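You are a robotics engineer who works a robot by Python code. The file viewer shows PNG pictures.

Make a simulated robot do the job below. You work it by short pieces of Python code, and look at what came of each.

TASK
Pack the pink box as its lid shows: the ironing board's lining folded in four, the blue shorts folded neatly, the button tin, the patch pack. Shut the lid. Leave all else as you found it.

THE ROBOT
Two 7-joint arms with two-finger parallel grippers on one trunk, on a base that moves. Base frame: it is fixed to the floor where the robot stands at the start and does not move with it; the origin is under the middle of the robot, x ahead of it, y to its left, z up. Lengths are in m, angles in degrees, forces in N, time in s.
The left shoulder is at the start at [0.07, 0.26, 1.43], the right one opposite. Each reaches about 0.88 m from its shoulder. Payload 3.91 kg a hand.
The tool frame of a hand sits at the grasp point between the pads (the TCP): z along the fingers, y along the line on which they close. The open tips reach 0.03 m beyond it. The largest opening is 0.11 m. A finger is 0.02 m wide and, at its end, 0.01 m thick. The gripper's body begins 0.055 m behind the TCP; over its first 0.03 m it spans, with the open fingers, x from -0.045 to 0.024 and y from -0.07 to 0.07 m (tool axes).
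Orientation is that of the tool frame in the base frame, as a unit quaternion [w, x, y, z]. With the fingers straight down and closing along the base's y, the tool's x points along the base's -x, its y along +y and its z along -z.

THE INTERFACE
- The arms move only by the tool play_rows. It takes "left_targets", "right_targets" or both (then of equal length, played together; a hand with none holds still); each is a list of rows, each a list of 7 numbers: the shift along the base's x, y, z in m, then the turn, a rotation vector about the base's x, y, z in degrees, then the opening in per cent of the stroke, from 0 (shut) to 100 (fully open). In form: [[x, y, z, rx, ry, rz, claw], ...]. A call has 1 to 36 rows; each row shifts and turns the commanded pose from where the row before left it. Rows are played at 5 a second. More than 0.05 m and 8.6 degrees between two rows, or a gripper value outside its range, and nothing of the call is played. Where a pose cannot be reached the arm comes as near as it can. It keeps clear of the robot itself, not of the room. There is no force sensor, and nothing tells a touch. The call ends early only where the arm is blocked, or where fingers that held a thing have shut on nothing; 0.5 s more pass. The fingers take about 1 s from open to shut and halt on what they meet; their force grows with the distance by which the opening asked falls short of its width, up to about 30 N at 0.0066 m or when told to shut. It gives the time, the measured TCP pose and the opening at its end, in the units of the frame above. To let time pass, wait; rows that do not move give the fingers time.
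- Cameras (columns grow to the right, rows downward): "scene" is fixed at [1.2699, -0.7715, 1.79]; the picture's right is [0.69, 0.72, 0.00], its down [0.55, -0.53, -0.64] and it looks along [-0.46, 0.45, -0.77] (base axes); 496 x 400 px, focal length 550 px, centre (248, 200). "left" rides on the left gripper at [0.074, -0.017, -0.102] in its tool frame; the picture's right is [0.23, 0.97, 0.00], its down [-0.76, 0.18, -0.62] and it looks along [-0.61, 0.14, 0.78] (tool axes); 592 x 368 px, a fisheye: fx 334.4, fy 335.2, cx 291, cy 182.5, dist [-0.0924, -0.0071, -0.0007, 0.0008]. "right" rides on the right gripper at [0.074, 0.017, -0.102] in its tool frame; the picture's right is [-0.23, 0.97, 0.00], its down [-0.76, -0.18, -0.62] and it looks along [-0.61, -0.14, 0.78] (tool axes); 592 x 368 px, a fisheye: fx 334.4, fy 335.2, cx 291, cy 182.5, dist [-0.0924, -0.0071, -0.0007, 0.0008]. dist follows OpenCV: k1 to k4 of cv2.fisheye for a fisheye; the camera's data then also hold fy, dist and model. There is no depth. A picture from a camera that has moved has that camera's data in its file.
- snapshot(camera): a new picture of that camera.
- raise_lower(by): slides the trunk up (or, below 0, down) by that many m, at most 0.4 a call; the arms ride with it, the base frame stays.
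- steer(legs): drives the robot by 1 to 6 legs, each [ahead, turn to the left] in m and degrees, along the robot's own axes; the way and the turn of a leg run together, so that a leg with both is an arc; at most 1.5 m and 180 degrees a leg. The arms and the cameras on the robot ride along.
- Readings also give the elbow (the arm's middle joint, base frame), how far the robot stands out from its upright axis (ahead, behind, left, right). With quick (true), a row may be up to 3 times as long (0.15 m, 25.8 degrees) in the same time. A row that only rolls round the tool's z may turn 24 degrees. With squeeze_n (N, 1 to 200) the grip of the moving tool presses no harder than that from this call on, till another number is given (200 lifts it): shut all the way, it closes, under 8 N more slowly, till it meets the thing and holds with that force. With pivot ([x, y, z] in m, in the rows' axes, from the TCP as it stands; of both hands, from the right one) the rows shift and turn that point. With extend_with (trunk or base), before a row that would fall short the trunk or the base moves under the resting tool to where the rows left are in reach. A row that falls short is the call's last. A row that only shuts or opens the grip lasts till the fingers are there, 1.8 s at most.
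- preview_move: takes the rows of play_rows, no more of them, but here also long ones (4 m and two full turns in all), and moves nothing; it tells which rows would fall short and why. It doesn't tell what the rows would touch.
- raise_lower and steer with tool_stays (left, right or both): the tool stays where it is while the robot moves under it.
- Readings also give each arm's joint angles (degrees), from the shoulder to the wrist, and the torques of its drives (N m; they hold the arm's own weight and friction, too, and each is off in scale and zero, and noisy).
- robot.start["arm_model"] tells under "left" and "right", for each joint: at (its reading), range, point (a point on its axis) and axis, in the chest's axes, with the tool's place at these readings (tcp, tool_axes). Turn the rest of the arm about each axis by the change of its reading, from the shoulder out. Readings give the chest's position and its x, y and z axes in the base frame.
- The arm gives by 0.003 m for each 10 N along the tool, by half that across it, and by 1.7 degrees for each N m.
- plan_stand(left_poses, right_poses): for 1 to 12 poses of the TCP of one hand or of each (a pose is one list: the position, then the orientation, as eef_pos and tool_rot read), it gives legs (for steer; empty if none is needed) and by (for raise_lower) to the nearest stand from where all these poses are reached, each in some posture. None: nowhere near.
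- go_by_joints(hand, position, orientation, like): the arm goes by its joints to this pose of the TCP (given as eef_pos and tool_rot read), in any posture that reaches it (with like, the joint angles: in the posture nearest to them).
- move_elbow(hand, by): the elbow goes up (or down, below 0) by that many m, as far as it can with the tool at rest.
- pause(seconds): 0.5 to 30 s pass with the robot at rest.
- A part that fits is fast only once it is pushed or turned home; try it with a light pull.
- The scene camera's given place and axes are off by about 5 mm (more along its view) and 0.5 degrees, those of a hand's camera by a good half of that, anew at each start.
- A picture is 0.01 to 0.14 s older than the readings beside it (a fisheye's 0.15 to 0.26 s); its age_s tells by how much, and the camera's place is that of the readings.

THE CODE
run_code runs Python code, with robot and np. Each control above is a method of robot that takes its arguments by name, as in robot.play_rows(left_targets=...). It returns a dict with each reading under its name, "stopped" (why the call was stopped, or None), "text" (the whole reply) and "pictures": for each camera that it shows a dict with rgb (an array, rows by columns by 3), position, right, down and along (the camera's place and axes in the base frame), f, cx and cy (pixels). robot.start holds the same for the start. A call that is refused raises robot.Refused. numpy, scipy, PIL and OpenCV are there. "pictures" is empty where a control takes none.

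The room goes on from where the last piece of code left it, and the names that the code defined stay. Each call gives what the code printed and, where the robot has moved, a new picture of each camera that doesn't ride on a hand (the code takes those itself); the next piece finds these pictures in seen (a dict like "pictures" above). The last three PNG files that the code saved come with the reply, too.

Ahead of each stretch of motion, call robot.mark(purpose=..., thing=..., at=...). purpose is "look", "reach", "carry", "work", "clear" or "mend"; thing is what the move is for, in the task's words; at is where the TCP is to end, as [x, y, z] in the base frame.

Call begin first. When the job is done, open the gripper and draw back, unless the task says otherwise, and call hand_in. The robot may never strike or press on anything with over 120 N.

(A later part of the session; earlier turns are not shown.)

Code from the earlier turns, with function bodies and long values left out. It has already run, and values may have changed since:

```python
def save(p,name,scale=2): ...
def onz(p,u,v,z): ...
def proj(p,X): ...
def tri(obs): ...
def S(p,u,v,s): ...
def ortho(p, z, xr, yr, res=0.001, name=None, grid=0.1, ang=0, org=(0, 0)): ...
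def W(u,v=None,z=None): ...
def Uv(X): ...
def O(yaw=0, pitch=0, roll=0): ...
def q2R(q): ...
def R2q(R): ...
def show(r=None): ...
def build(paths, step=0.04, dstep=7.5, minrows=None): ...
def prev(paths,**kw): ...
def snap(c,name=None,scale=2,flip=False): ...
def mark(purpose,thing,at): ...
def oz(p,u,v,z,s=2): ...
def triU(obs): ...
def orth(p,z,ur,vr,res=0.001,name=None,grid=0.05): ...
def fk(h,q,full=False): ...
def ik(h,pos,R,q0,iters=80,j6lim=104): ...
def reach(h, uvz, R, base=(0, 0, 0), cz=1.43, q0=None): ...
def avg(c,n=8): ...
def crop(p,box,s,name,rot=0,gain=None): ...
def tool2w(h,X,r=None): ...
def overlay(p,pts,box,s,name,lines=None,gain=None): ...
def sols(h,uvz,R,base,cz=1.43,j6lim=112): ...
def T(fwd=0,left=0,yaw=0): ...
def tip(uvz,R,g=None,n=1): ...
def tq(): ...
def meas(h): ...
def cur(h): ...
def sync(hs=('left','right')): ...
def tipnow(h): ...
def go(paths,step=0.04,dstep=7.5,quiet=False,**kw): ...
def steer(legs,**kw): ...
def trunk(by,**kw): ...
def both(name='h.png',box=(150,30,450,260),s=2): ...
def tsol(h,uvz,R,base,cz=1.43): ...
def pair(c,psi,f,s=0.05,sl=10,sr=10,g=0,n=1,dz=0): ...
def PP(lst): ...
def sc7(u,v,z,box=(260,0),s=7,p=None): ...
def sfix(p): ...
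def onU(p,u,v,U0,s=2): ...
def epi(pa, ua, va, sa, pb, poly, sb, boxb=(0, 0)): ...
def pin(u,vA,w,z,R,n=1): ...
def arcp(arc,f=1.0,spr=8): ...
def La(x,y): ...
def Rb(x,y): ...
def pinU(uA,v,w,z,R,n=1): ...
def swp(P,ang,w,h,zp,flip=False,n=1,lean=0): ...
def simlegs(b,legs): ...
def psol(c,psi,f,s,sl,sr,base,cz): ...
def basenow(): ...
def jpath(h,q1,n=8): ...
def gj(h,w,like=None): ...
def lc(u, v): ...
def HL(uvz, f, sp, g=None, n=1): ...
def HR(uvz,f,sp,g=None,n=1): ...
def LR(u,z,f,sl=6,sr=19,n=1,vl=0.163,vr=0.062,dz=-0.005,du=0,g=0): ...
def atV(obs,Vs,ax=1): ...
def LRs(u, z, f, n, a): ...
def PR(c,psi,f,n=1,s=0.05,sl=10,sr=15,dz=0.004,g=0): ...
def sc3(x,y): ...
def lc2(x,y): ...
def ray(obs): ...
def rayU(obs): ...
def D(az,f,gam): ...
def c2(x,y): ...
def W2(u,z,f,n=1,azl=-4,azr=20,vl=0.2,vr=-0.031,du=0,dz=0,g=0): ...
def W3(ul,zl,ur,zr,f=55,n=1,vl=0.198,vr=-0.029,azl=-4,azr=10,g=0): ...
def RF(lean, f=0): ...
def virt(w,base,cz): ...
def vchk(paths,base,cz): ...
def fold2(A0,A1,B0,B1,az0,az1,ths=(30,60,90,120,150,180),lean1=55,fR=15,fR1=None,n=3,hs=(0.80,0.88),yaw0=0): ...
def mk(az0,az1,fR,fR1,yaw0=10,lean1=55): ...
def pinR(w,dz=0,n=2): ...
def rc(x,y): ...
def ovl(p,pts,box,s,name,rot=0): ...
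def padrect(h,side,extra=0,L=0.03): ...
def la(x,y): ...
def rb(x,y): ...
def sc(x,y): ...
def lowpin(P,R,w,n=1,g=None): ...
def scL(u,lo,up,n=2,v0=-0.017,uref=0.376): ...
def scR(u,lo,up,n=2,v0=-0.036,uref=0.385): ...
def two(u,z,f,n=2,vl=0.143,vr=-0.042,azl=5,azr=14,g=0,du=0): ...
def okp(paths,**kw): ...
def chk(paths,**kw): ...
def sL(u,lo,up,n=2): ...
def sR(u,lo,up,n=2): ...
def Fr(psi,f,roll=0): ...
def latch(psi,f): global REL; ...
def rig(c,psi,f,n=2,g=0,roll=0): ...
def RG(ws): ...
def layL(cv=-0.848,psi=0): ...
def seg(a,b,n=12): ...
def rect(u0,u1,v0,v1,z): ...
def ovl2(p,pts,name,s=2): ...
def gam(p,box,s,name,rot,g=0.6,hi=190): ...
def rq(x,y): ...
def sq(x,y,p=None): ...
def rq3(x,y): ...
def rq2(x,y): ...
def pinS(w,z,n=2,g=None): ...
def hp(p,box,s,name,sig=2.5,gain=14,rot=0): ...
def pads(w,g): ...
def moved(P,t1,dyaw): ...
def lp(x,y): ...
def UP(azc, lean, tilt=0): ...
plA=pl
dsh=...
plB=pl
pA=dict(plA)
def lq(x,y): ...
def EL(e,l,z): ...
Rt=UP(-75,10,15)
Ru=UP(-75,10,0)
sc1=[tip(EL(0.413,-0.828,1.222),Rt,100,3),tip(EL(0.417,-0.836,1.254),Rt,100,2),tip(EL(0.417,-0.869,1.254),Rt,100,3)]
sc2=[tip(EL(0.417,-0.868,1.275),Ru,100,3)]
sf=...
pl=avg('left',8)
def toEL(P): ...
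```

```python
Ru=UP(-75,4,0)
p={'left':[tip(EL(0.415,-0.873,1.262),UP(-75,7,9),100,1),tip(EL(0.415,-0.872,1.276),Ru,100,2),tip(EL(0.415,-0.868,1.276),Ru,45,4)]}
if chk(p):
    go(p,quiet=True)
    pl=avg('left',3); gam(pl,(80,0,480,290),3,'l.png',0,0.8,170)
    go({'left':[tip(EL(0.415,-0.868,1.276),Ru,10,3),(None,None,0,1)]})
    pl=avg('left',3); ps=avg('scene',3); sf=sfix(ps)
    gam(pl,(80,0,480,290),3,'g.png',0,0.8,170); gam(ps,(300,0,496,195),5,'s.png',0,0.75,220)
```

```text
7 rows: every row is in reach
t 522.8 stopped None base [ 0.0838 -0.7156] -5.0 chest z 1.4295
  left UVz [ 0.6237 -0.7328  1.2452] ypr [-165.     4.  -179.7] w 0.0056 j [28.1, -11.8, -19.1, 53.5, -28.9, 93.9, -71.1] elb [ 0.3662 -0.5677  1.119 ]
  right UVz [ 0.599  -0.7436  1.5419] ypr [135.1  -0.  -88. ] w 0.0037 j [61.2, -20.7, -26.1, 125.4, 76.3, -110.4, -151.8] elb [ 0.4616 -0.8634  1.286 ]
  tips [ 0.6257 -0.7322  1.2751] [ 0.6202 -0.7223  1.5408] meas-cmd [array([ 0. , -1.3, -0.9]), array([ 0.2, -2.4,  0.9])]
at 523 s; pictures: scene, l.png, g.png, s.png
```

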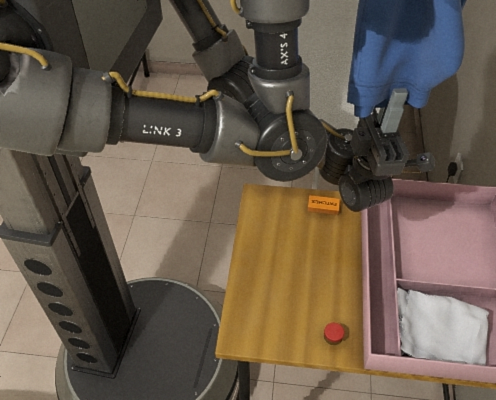

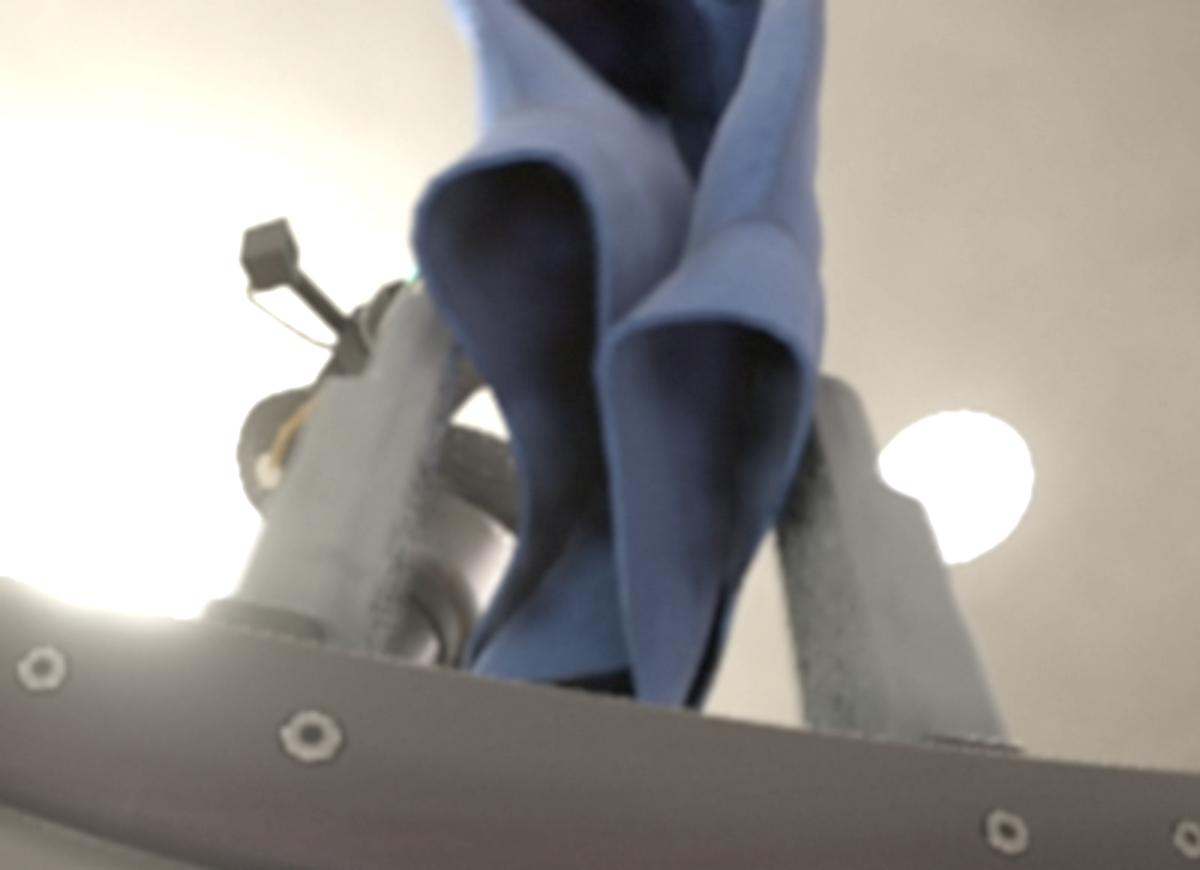

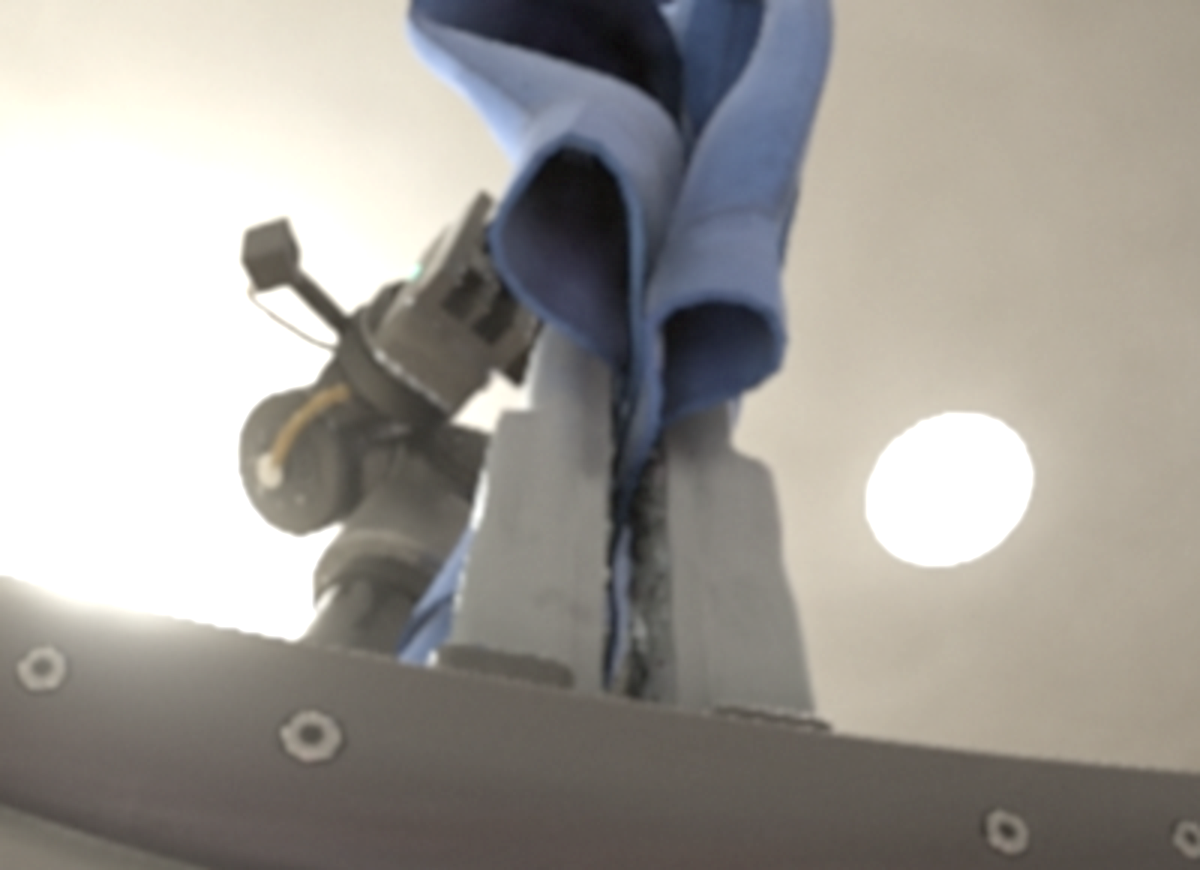

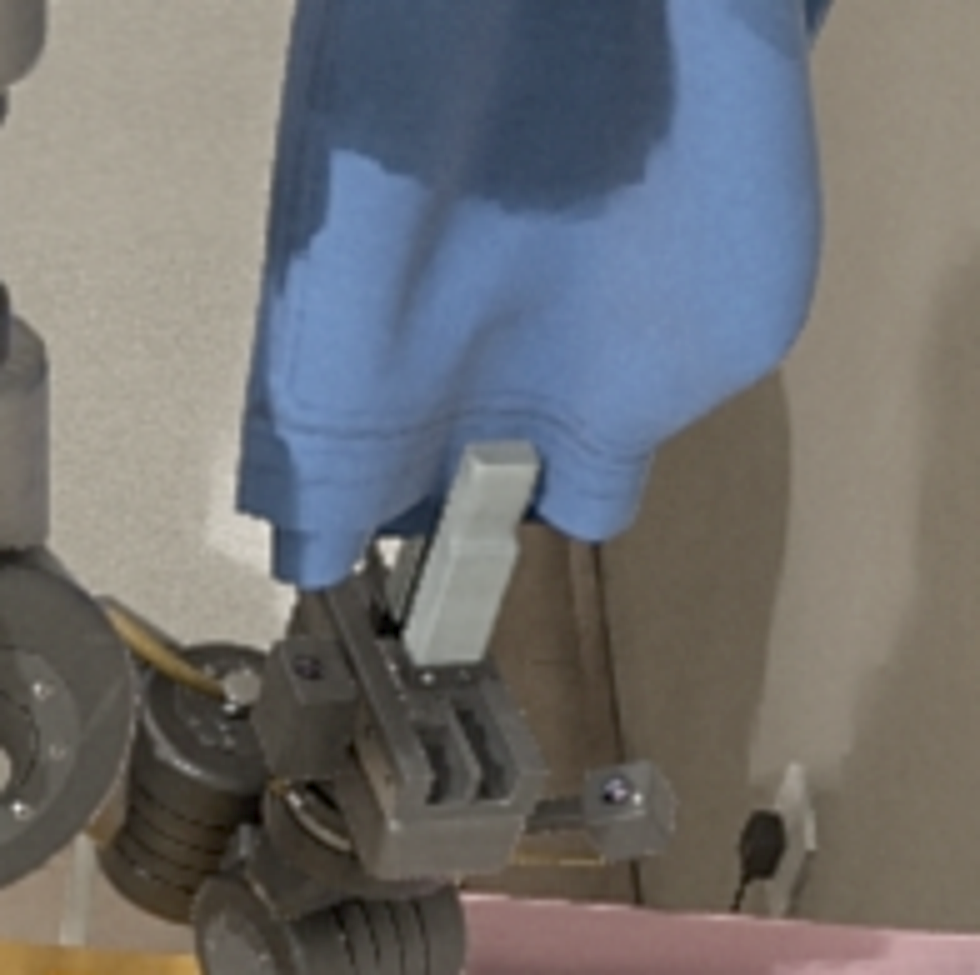

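```python
invL=[tip((0.626,-0.70,1.30),D(-75,140,-90),0,5),tip((0.626,-0.66,1.33),D(-75,100,-90),0,5),tip((0.626,-0.66,1.33),D(-75,70,-90),0,5),tip((0.626,-0.68,1.32),D(-75,45,-90),0,4)]
invR=[tip((0.635,-0.83,1.49),D(38,88,90),0,5),tip((0.64,-0.90,1.37),D(32,88,90),0,5),tip((0.64,-0.89,1.23),D(30,85,90),0,5),tip((0.64,-0.85,1.14),D(30,80,90),0,4)]
for a,b_ in zip(invL,invR): print(np.linalg.norm((a[0]+0.03*Uv(a[1].apply([0,0,1])))-(b_[0]+0.03*Uv(b_[1].apply([0,0,1])))))
relL=[(None,None,0,1)]
outR=[tip((0.58,-0.90,1.13),D(32,78,90),60,2),tip((0.56,-0.96,1.13),D(45,75,90),60,3)]
chk({'left':invL,'right':invR}); chk({'right':invR+outR})
```

```text
0.23039314225905247
0.2437129459015257
0.2511891717411402
0.24798387044322062
21 rows: right hand would fall short: row 10, 11, 12, 13, 14, 15, 16, 17, 18, 19, 20, 21 (row 10: joint 5, 6, 7 at its end (1 is at the shoulder); short by 0.008 m and 0.0 degrees; another posture of the arm reaches the last pose; with extend_with the robot looks for a place from which the rows are in reach)
24 rows: right hand would fall short: row 9, 10, 11, 12, 13, 14, 15, 16, 17, 18, 19, 20, 21, 22, 23, 24 (row 9: joint 5, 6, 7 at its end (1 is at the shoulder); short by 0.027 m and 1.0 degrees; another posture of the arm reaches the last pose; with extend_with the robot looks for a place from which the rows are in reach)
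at 523 s; pictures: scene
```

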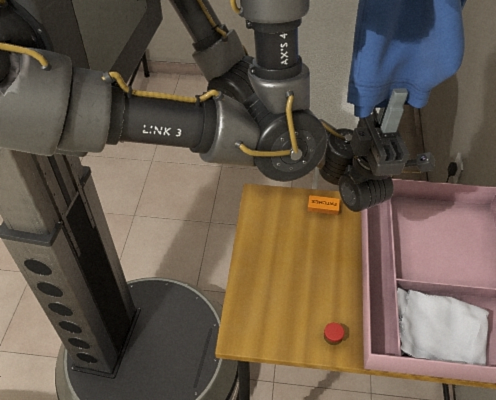

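```python
pts=[(0.635,-0.83,1.49),(0.64,-0.90,1.37),(0.64,-0.89,1.23),(0.64,-0.85,1.14)]; ns=(5,5,5,4)
for azs,fs,gs in (((30,15,10,10),(88,88,80,70),(90,90,90,90)),((35,25,20,20),(88,88,85,80),(75,55,45,45)),((30,20,15,15),(95,100,95,85),(85,75,70,70)),((30,15,5,5),(92,92,88,80),(80,70,60,60))):
    r_=[tip(q,D(a,f,g_),0,n) for q,a,f,g_,n in zip(pts,azs,fs,gs,ns)]
    ok,t=okp({'left':invL,'right':r_}); print(azs,fs,gs,ok,'' if ok else t[:220])
```

```text
(30, 15, 10, 10) (88, 88, 80, 70) (90, 90, 90, 90) False 21 rows: right hand would fall short: row 13, 14, 15, 16, 17, 18, 19, 20, 21 (row 13: the arm would meet the robot's body; short by 0.025 m and 1.0 degrees; another posture of the arm reaches the last pose; with extend_w
(35, 25, 20, 20) (88, 88, 85, 80) (75, 55, 45, 45) False 21 rows: right hand would fall short: row 12, 13, 14, 15, 16, 17, 18, 19, 20, 21 (row 12: the arm would meet the robot's body; short by 0.013 m and 2.0 degrees; another posture of the arm reaches the last pose; with exte
(30, 20, 15, 15) (95, 100, 95, 85) (85, 75, 70, 70) False 21 rows: right hand would fall short: row 7, 8, 9, 10, 11, 12, 13, 14, 15, 16, 17, 18, 19, 20, 21 (row 7: the arm would meet the robot's body; short by 0.007 m and 1.0 degrees; another posture of the arm reaches the last
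(30, 15, 5, 5) (92, 92, 88, 80) (80, 70, 60, 60) False 21 rows: right hand would fall short: row 10, 11, 12, 13, 14, 15, 16, 17, 18, 19, 20, 21 (row 10: the arm would meet the robot's body; short by 0.011 m and 1.0 degrees; another posture of the arm reaches the last pose; w
at 523 s; pictures: scene
```

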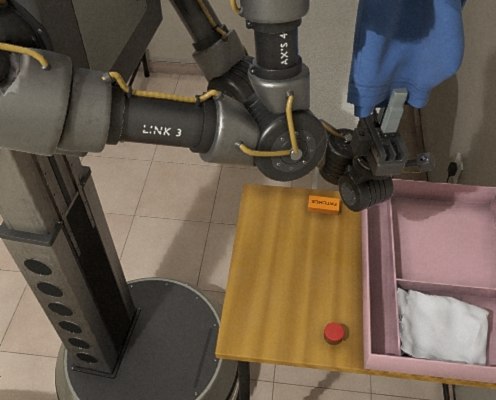

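```python
show()
invL=[tip((0.626,-0.66,1.29),D(-75,140,-90),0,5),tip((0.626,-0.58,1.32),D(-75,100,-90),0,5),tip((0.626,-0.57,1.34),D(-72,70,-90),0,5),tip((0.626,-0.60,1.34),D(-70,50,-90),0,3)]
for pts,azs,fs in (([(0.63,-0.77,1.48),(0.63,-0.79,1.38),(0.61,-0.79,1.26),(0.59,-0.77,1.17)],(35,28,22,18),(88,82,66,50)),
                   ([(0.63,-0.77,1.48),(0.64,-0.80,1.38),(0.63,-0.80,1.26),(0.62,-0.78,1.17)],(35,25,18,15),(88,75,55,40))):
    r_=[tip(q,D(a,f,90),0,n) for q,a,f,n in zip(pts,azs,fs,(5,5,5,3))]
    ok,t=okp({'left':invL,'right':r_}); print(ok,'' if ok else t[:420])
    if ok: invR=r_; break
```

```text
t 522.8 stopped None base [ 0.0838 -0.7156] -5.0 chest z 1.4295
  left UVz [ 0.6237 -0.7328  1.2452] ypr [-165.     4.  -179.7] w 0.0056 j [28.1, -11.8, -19.1, 53.5, -28.9, 93.9, -71.1] elb [ 0.3662 -0.5677  1.119 ]
  right UVz [ 0.599  -0.7436  1.5419] ypr [135.1  -0.  -88. ] w 0.0037 j [61.2, -20.7, -26.1, 125.4, 76.3, -110.4, -151.8] elb [ 0.4616 -0.8634  1.286 ]
True
at 523 s; pictures: scene
```

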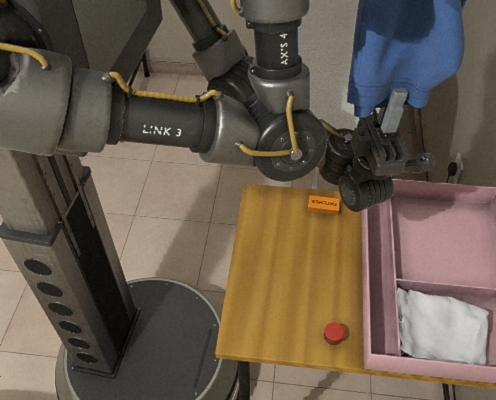

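```python
mark('work','blue shorts',(0.626,-0.60,1.34))
go({'left':invL,'right':invR},quiet=True)
go({'right':[(None,None,55,1)]},quiet=True)
for o in ([tip((0.55,-0.83,1.12),D(28,48,90),60,3),tip((0.53,-0.90,1.10),D(42,52,90),60,4)],
          [tip((0.55,-0.82,1.12),D(22,42,90),60,3),tip((0.53,-0.88,1.09),D(30,42,90),60,4)],
          [tip((0.55,-0.82,1.11),D(15,38,90),60,3),tip((0.54,-0.88,1.07),D(15,32,90),60,4)]):
    p={'right':o,'left':[tip((0.626,-0.61,1.34),D(-70,48,-90),0,3),tip((0.63,-0.66,1.33),D(-70,42,-90),0,4)]}
    if chk(p):
        mark('clear','blue shorts',(0.53,-0.89,1.1)); go(p); break
robot.pause(seconds=1.0)
ps=avg('scene',4); pr=avg('right',4); pl=avg('left',4)
save(ps,'s.png',2); gam(pr,(0,0,592,368),2,'r.png',0,0.75,230); gam(pl,(0,0,592,368),2,'l.png',0,0.75,230)
```

```text
7 rows: right hand would fall short: row 6, 7 (row 6: joint 5, 7 at its end (1 is at the shoulder); short by 0.011 m and 2.0 degrees; another posture of the arm reaches the last pose; with extend_with the robot looks for a place from which the rows are in reach)
7 rows: every row is in reach
t 532.0 stopped None base [ 0.0838 -0.7156] -5.0 chest z 1.4282
  left UVz [ 0.6235 -0.6415  1.3523] ypr [-160.3   -0.2   42.3] w 0.0056 j [92.3, 40.3, -65.6, 115.1, -71.0, 4.1, 13.5] elb [ 0.499  -0.2675  1.454 ]
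  right UVz [ 0.5131 -0.892   1.1133] ypr [120.   -0.  -42.3] w 0.0666 j [8.3, 7.1, -32.4, 136.0, 58.3, -101.7, -143.2] elb [ 0.2079 -1.0195  1.059 ]
  tips [ 0.6303 -0.6605  1.3301] [ 0.5306 -0.8819  1.0911] meas-cmd [array([ 0.3, -0.4,  0. ]), array([ 0.5, -1.9,  1. ])]
at 534 s; pictures: scene, s.png, r.png, l.png
```

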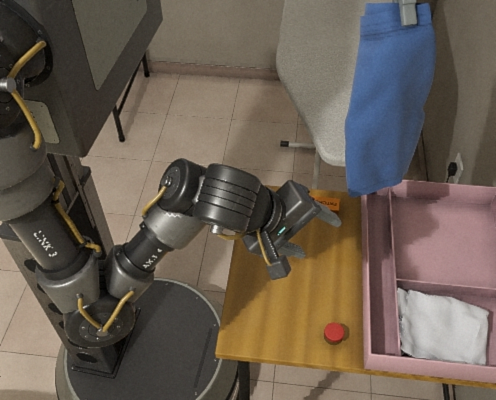

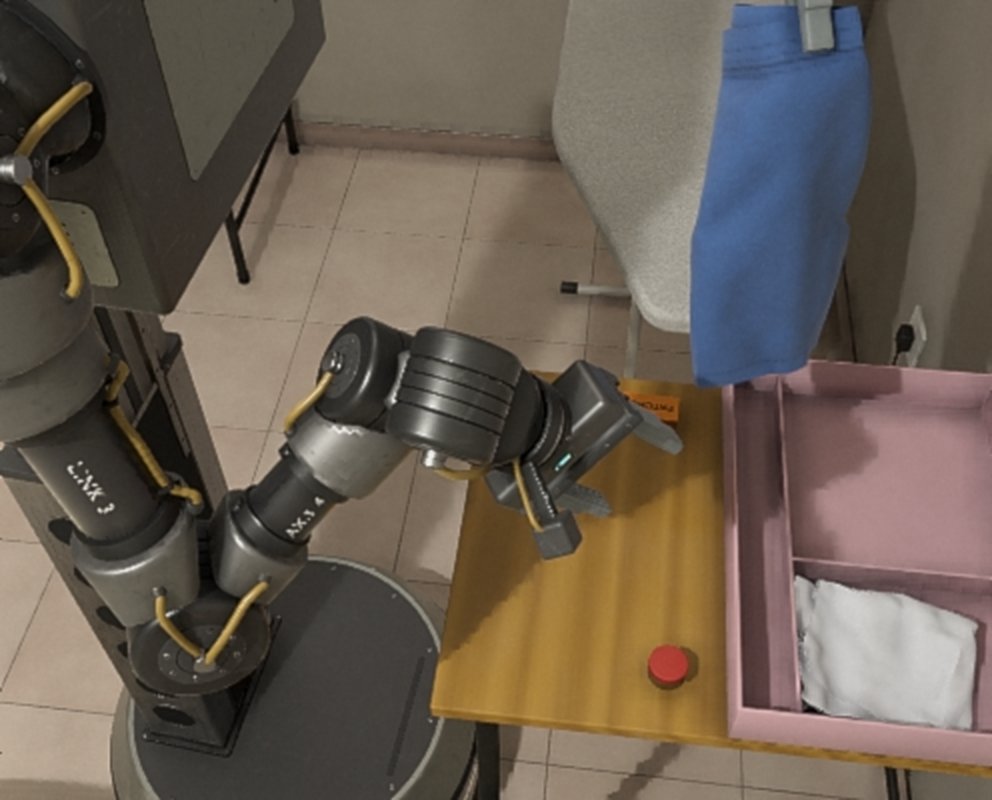

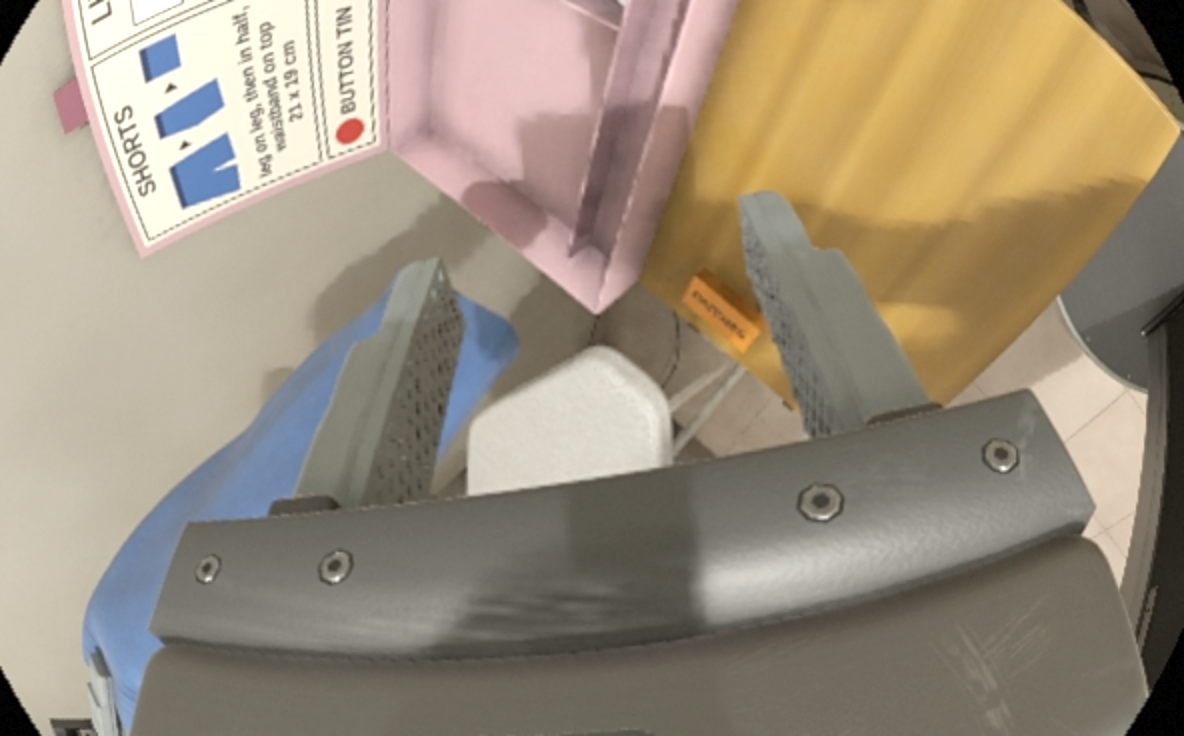

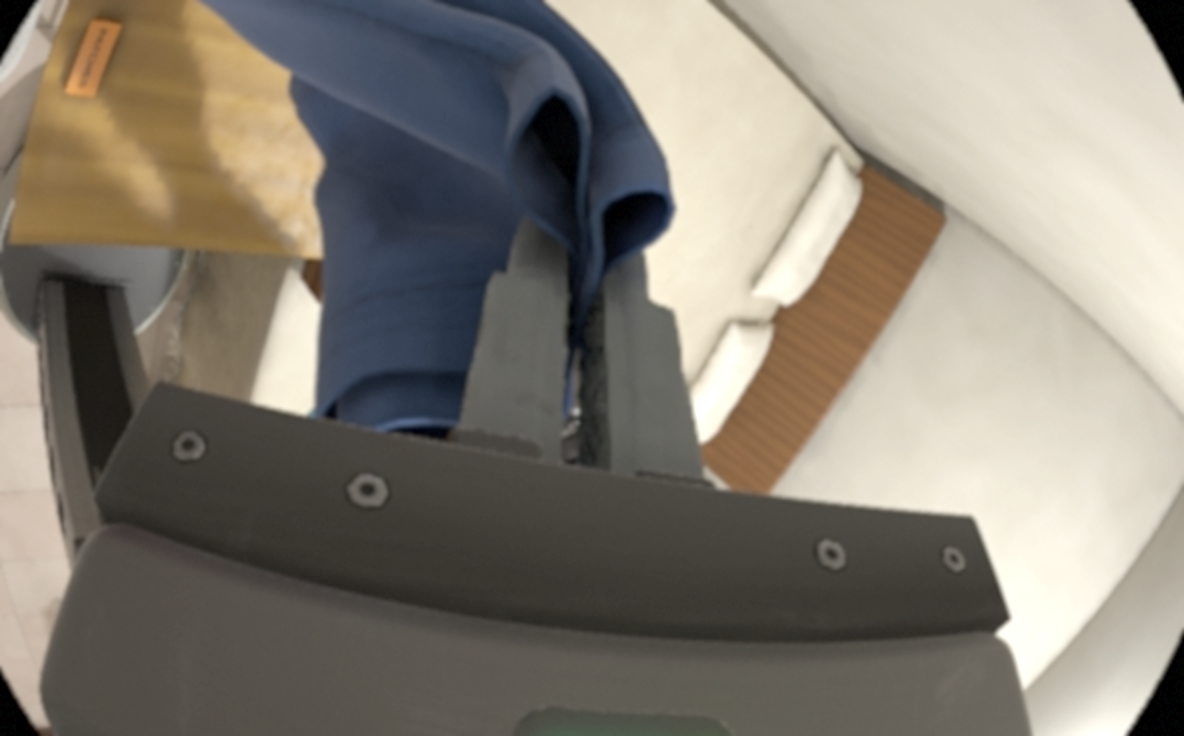

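```python
ps=avg('scene',24); sf=sfix(ps); pr=avg('right',10); pl=avg('left',16)
gam(ps,(325,0,455,205),6,'s.png',0,0.75,220); hp(ps,(325,0,455,205),6,'h.png',gain=10)
gam(pr,(20,110,290,368),4,'r.png',0,0.75,230)
for k,(x,y) in dict(wc=(858,8),wm=(724,32),wm2=(735,6),hip=(872,95),crotch=(692,238),hemin=(700,385),hemout=(806,366)).items():
    print(k,atV(S(sf,x,y,2),[-0.72,-0.68,-0.64],1))
print(triU([S(sf,700,385,2),S(pr,517,345,2)]))
```

```text
wc [[0.631, -0.72, 1.401], [0.641, -0.68, 1.378], [0.65, -0.64, 1.356]]
wm [[0.547, -0.72, 1.377], [0.552, -0.68, 1.353], [0.556, -0.64, 1.33]]
wm2 [[0.551, -0.72, 1.397], [0.556, -0.68, 1.374], [0.561, -0.64, 1.351]]
hip [[0.657, -0.72, 1.336], [0.668, -0.68, 1.309], [0.679, -0.64, 1.283]]
crotch [[0.55, -0.72, 1.192], [0.555, -0.68, 1.157], [0.56, -0.64, 1.122]]
hemin [[0.582, -0.72, 1.013], [0.589, -0.68, 0.968], [0.595, -0.64, 0.923]]
hemout [[0.672, -0.72, 1.051], [0.683, -0.68, 1.008], [0.695, -0.64, 0.966]]
(array([ 0.5765, -0.7534,  1.0511]), [0.0, 0.0])
at 536 s; pictures: s.png, h.png, r.png
```

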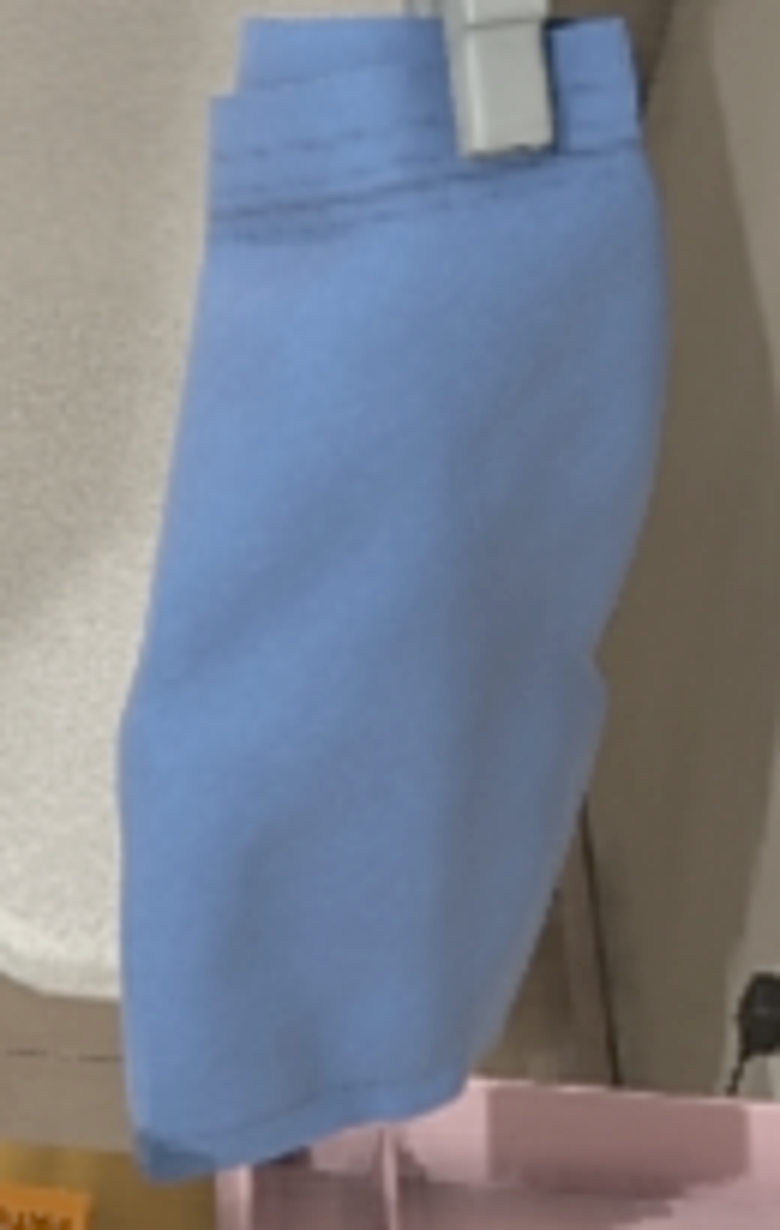

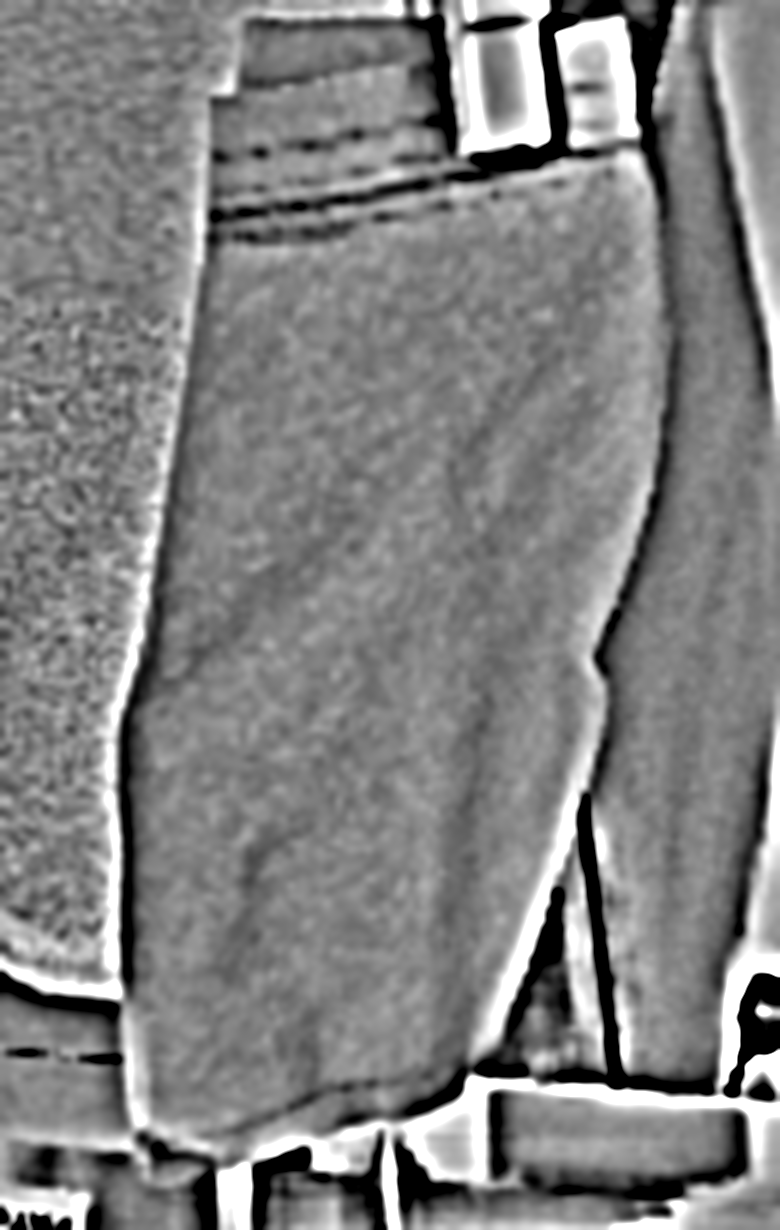

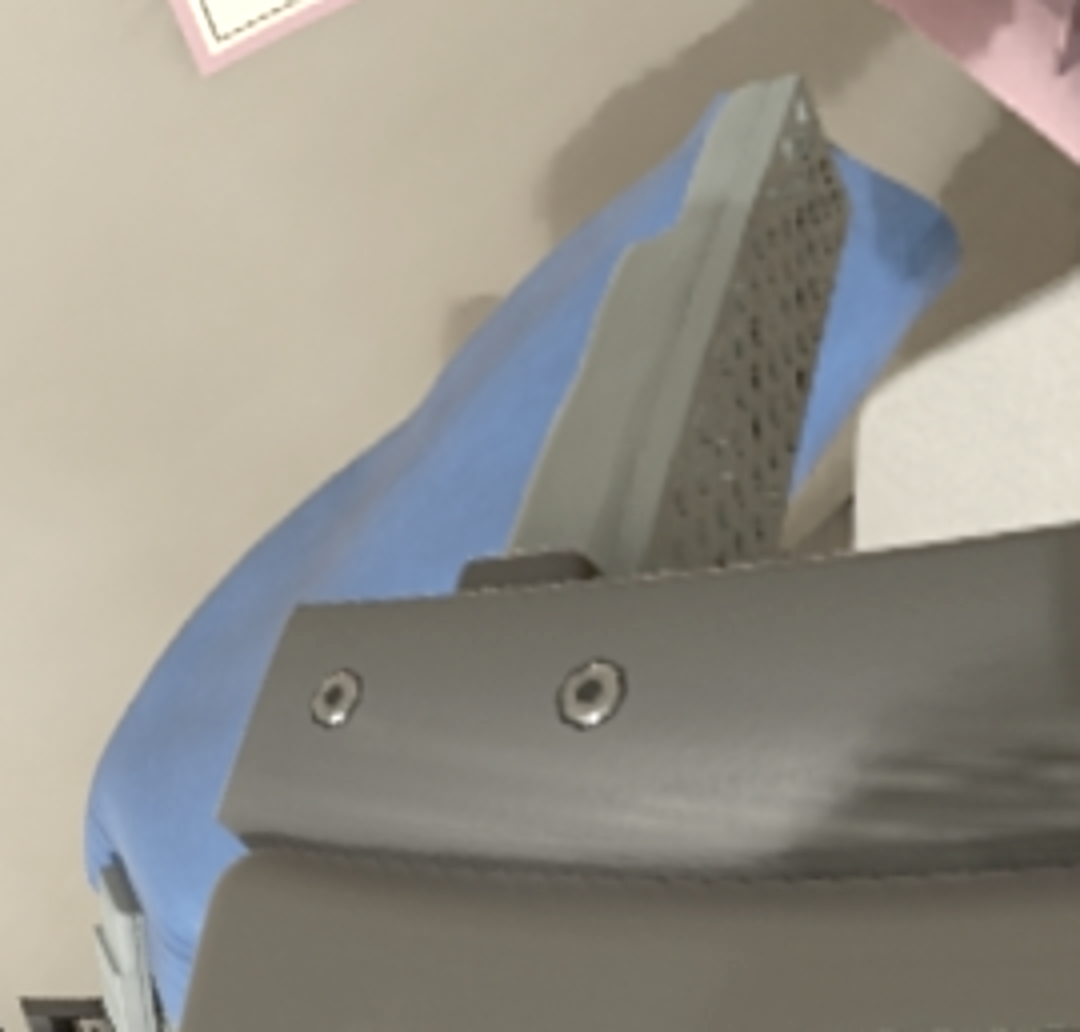

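```python
for tl,f in (((0.68,-0.65,1.26),35),((0.68,-0.65,1.26),45),((0.70,-0.65,1.25),45)):
    p={'left':[tip(tl,D(0,f,-90),0,12)]}
    if chk(p):
        mark('carry','blue shorts',tl); go(p); break
robot.pause(seconds=1.5)
ps=avg('scene',6); sf=sfix(ps); pr=avg('right',4); pl=avg('left',4)
gam(ps,(340,0,496,230),5,'s.png',0,0.75,220); gam(pr,(0,0,592,368),2,'r.png',0,0.75,230); gam(pl,(0,0,592,368),2,'l.png',0,0.75,230)
```

```text
12 rows: every row is in reach
t 539.3 stopped None base [ 0.0838 -0.7156] -5.0 chest z 1.4294
  left UVz [ 0.6625 -0.6508  1.2856] ypr [-90.   -0.1  35.4] w 0.0056 j [119.1, 12.3, -114.0, 113.0, -71.7, -14.7, 103.9] elb [ 0.5124 -0.4395  1.601 ]
  right UVz [ 0.5131 -0.8918  1.113 ] ypr [120.   -0.  -42.3] w 0.0666 j [8.2, 7.0, -32.5, 135.8, 58.5, -101.5, -143.4] elb [ 0.207  -1.0174  1.059 ]
  tips [ 0.6798 -0.6508  1.2611] [ 0.5306 -0.8817  1.0908] meas-cmd [array([-0.3, -0.8,  1. ]), array([ 0.5, -1.8,  0.7])]
at 542 s; pictures: scene, s.png, r.png, l.png
```

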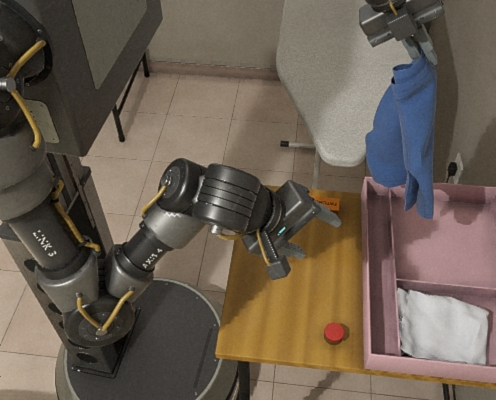

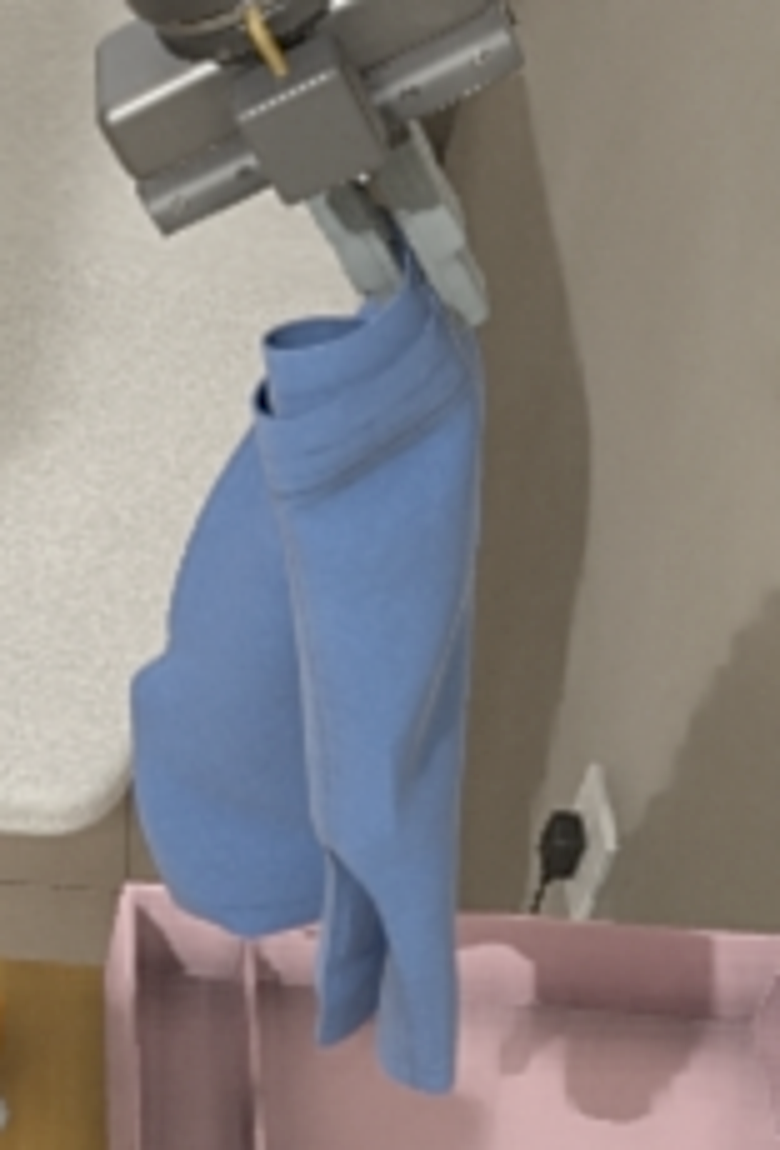

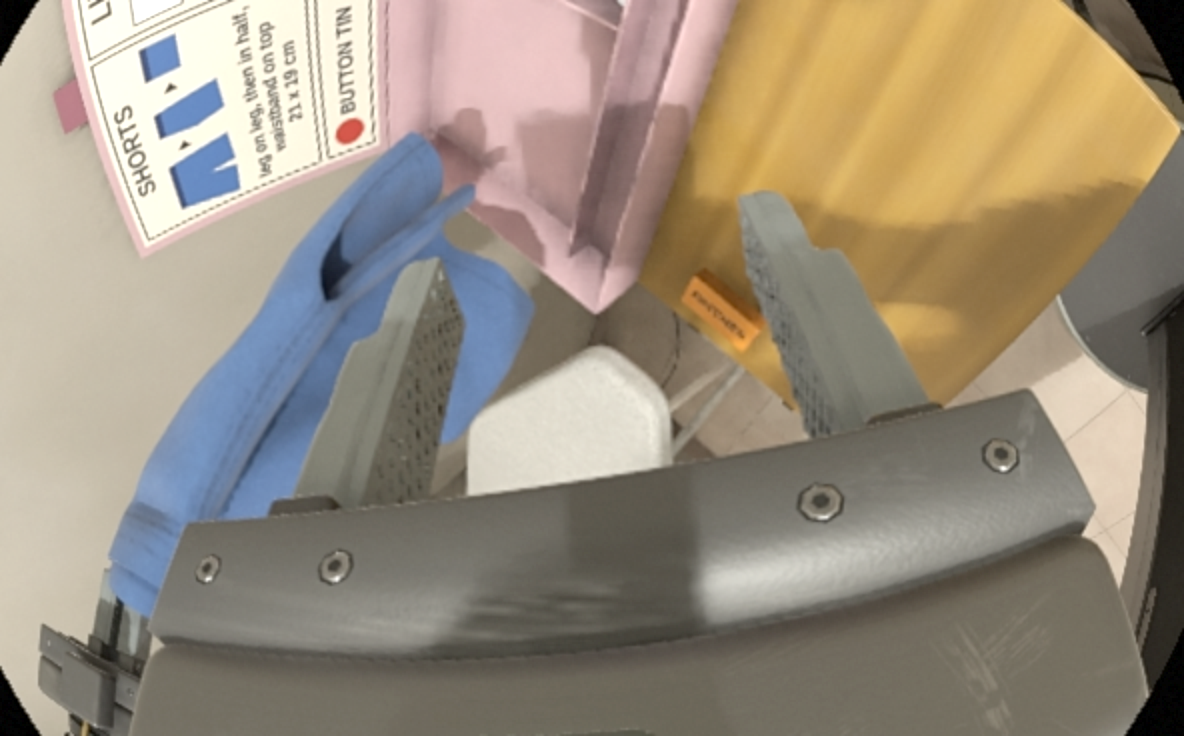

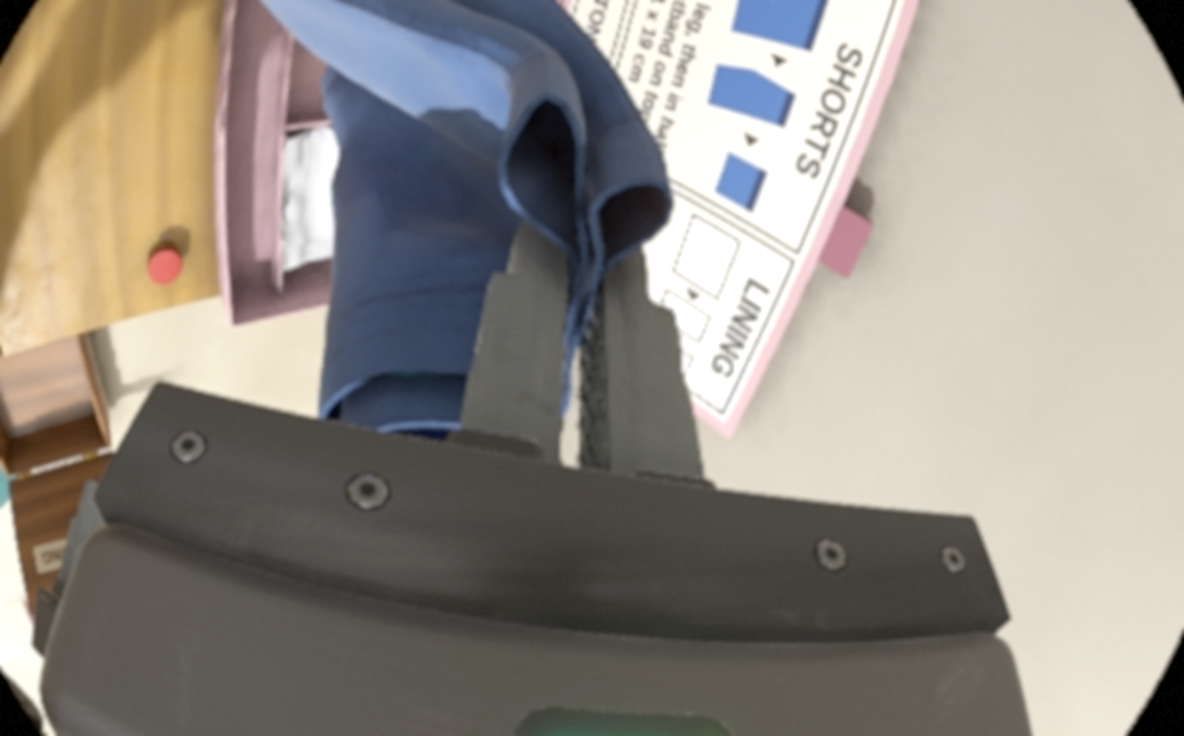

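```python
ps=avg('scene',20); sf=sfix(ps); pr=avg('right',12); pl=avg('left',12)
def sq(x,y): return S(sf,340+x/5,y/5,1)
for k,a,b_ in (('nearin',(320,1047),(473,187)),('farin',(452,1090),(418,132)),('farin2',(385,1072),(442,180)),('out',(250,938),(505,268)),('out2',(175,900),(532,305)),('crotch',(325,850),(328,298)),('mid',(330,900),(445,245))):
    print(k,triU([sq(*a),S(pr,*b_,2)]))
print('wm',triU([sq(255,400),S(pl,325,415,2)]))
print('crotch',triU([sq(312,830),S(pl,335,175,2)]),triU([sq(320,1047),S(pl,327,75,2)]))
gam(pr,(130,50,290,240),6,'r.png',0,0.9,230); hp(pr,(130,50,290,240),6,'h.png',gain=8)
```

```text
nearin (array([ 0.6918, -0.7136,  0.9698]), [0.0001, 0.0001])
farin (array([ 0.7377, -0.7346,  0.9768]), [0.0002, 0.0002])
farin2 (array([ 0.71  , -0.7229,  0.9792]), [0.0073, 0.0073])
out (array([ 0.6703, -0.6459,  0.9561]), [0.0016, 0.0016])
out2 (array([ 0.6418, -0.6298,  0.9561]), [0.0002, 0.0002])
crotch (array([ 0.6678, -0.73  ,  1.0919]), [0.0027, 0.0027])
mid (array([ 0.6994, -0.6559,  0.9847]), [0.0056, 0.0056])
wm (array([ 0.6172, -0.6876,  1.2512]), [0.0041, 0.0041])
crotch (array([ 0.6711, -0.7068,  1.0824]), [0.0057, 0.0057]) (array([ 0.7022, -0.6941,  0.9483]), [0.0045, 0.0045])
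at 542 s; pictures: r.png, h.png
```

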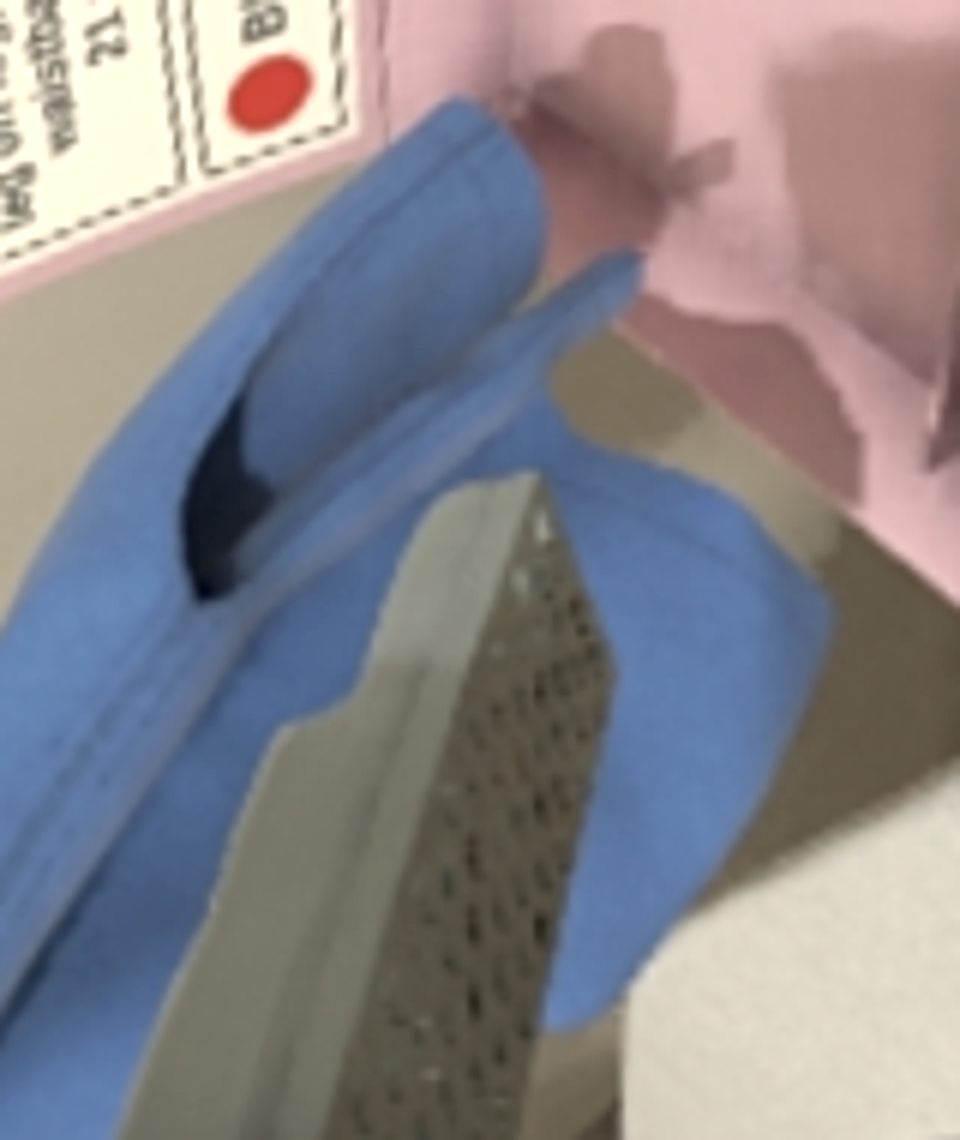

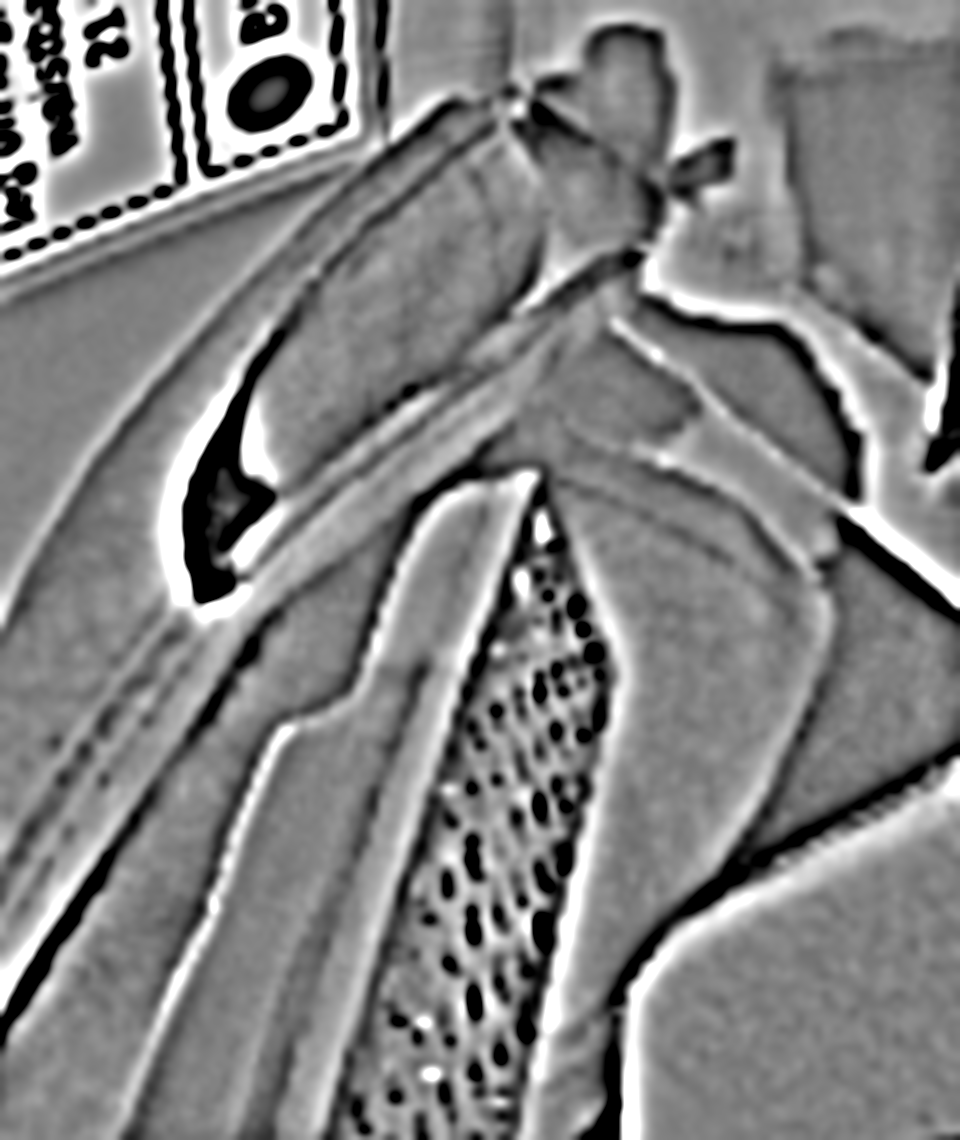

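```python
def HS(uvz,f,sp,g=None,n=1): return HL(uvz,f,-sp,g,n)   # right hand leaning right, camera up/inward
Lw=[tip((0.67,-0.645,1.21),D(0,15,-90),0,20)]
Rw=[tip((0.55,-0.89,1.13),D(25,42,30),70,7),tip((0.59,-0.87,1.20),D(35,45,-20),70,6),HS((0.645,-0.80,1.26),10,52,70,7)]
print([np.round(Uv(Rw[-1][1].apply(e)),2) for e in np.eye(3)])
rel=(Rw[1][1].inv()*Rw[2][1]).magnitude(); print(np.degrees(rel))
chk({'left':Lw,'right':Rw})
# whole lay, rough reach test
layL=[tip((0.78,-0.64,1.10),D(0,30,-90),0),tip((0.89,-0.64,1.0),D(0,40,-90),0),tip((0.85,-0.64,0.92),D(0,38,-90),0),tip((0.76,-0.64,0.85),D(0,36,-90),0)]
layR=[HS((0.78,-0.72,1.10),30,52,0),HS((0.89,-0.72,1.0),40,52,0),HS((0.85,-0.72,0.92),38,52,0),HS((0.76,-0.72,0.85),36,52,0)]
b,cz0=basenow()
for cz in (1.43,1.34,1.28): vchk({'left':Lw+layL,'right':Rw+[HS((0.645,-0.70,1.20),10,52,0)]+layR},b,cz)
```

```text
[array([-0.14,  0.62,  0.78]), array([0.98, 0.  , 0.17]), array([ 0.11,  0.79, -0.61])]
118.68318716095045
20 rows: every row is in reach
(np.float64(0.08376909861850602), np.float64(-0.7156222663644858), -5.0) 1.43 50 rows: right hand would fall short: row 2, 3, 4, 5 (row 2: the arm would meet the robot's body; short by 0.054 m and 29.0 degrees; another posture of the arm reaches the last pose; with extend_with the robot looks for a place from which the rows are in reach)
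(np.float64(0.08376909861850602), np.float64(-0.7156222663644858), -5.0) 1.34 50 rows: right hand would fall short: row 1, 2, 3, 4, 5 (row 1: the arm would meet the robot's body; short by 0.03 m and 14.0 degrees; another posture of the arm reaches the last pose; with extend_with the robot looks for a place from which the rows are in reach)
(np.float64(0.08376909861850602), np.float64(-0.7156222663644858), -5.0) 1.28 50 rows: right hand would fall short: row 1, 2, 3, 4, 5 (row 1: joint 4, 6 at its end (1 is at the shoulder); short by 0.084 m and 28.0 degrees; another posture of the arm reaches the last pose; with extend_with the robot looks for a place from which the rows are in reach)
at 542 s; pictures: scene
```

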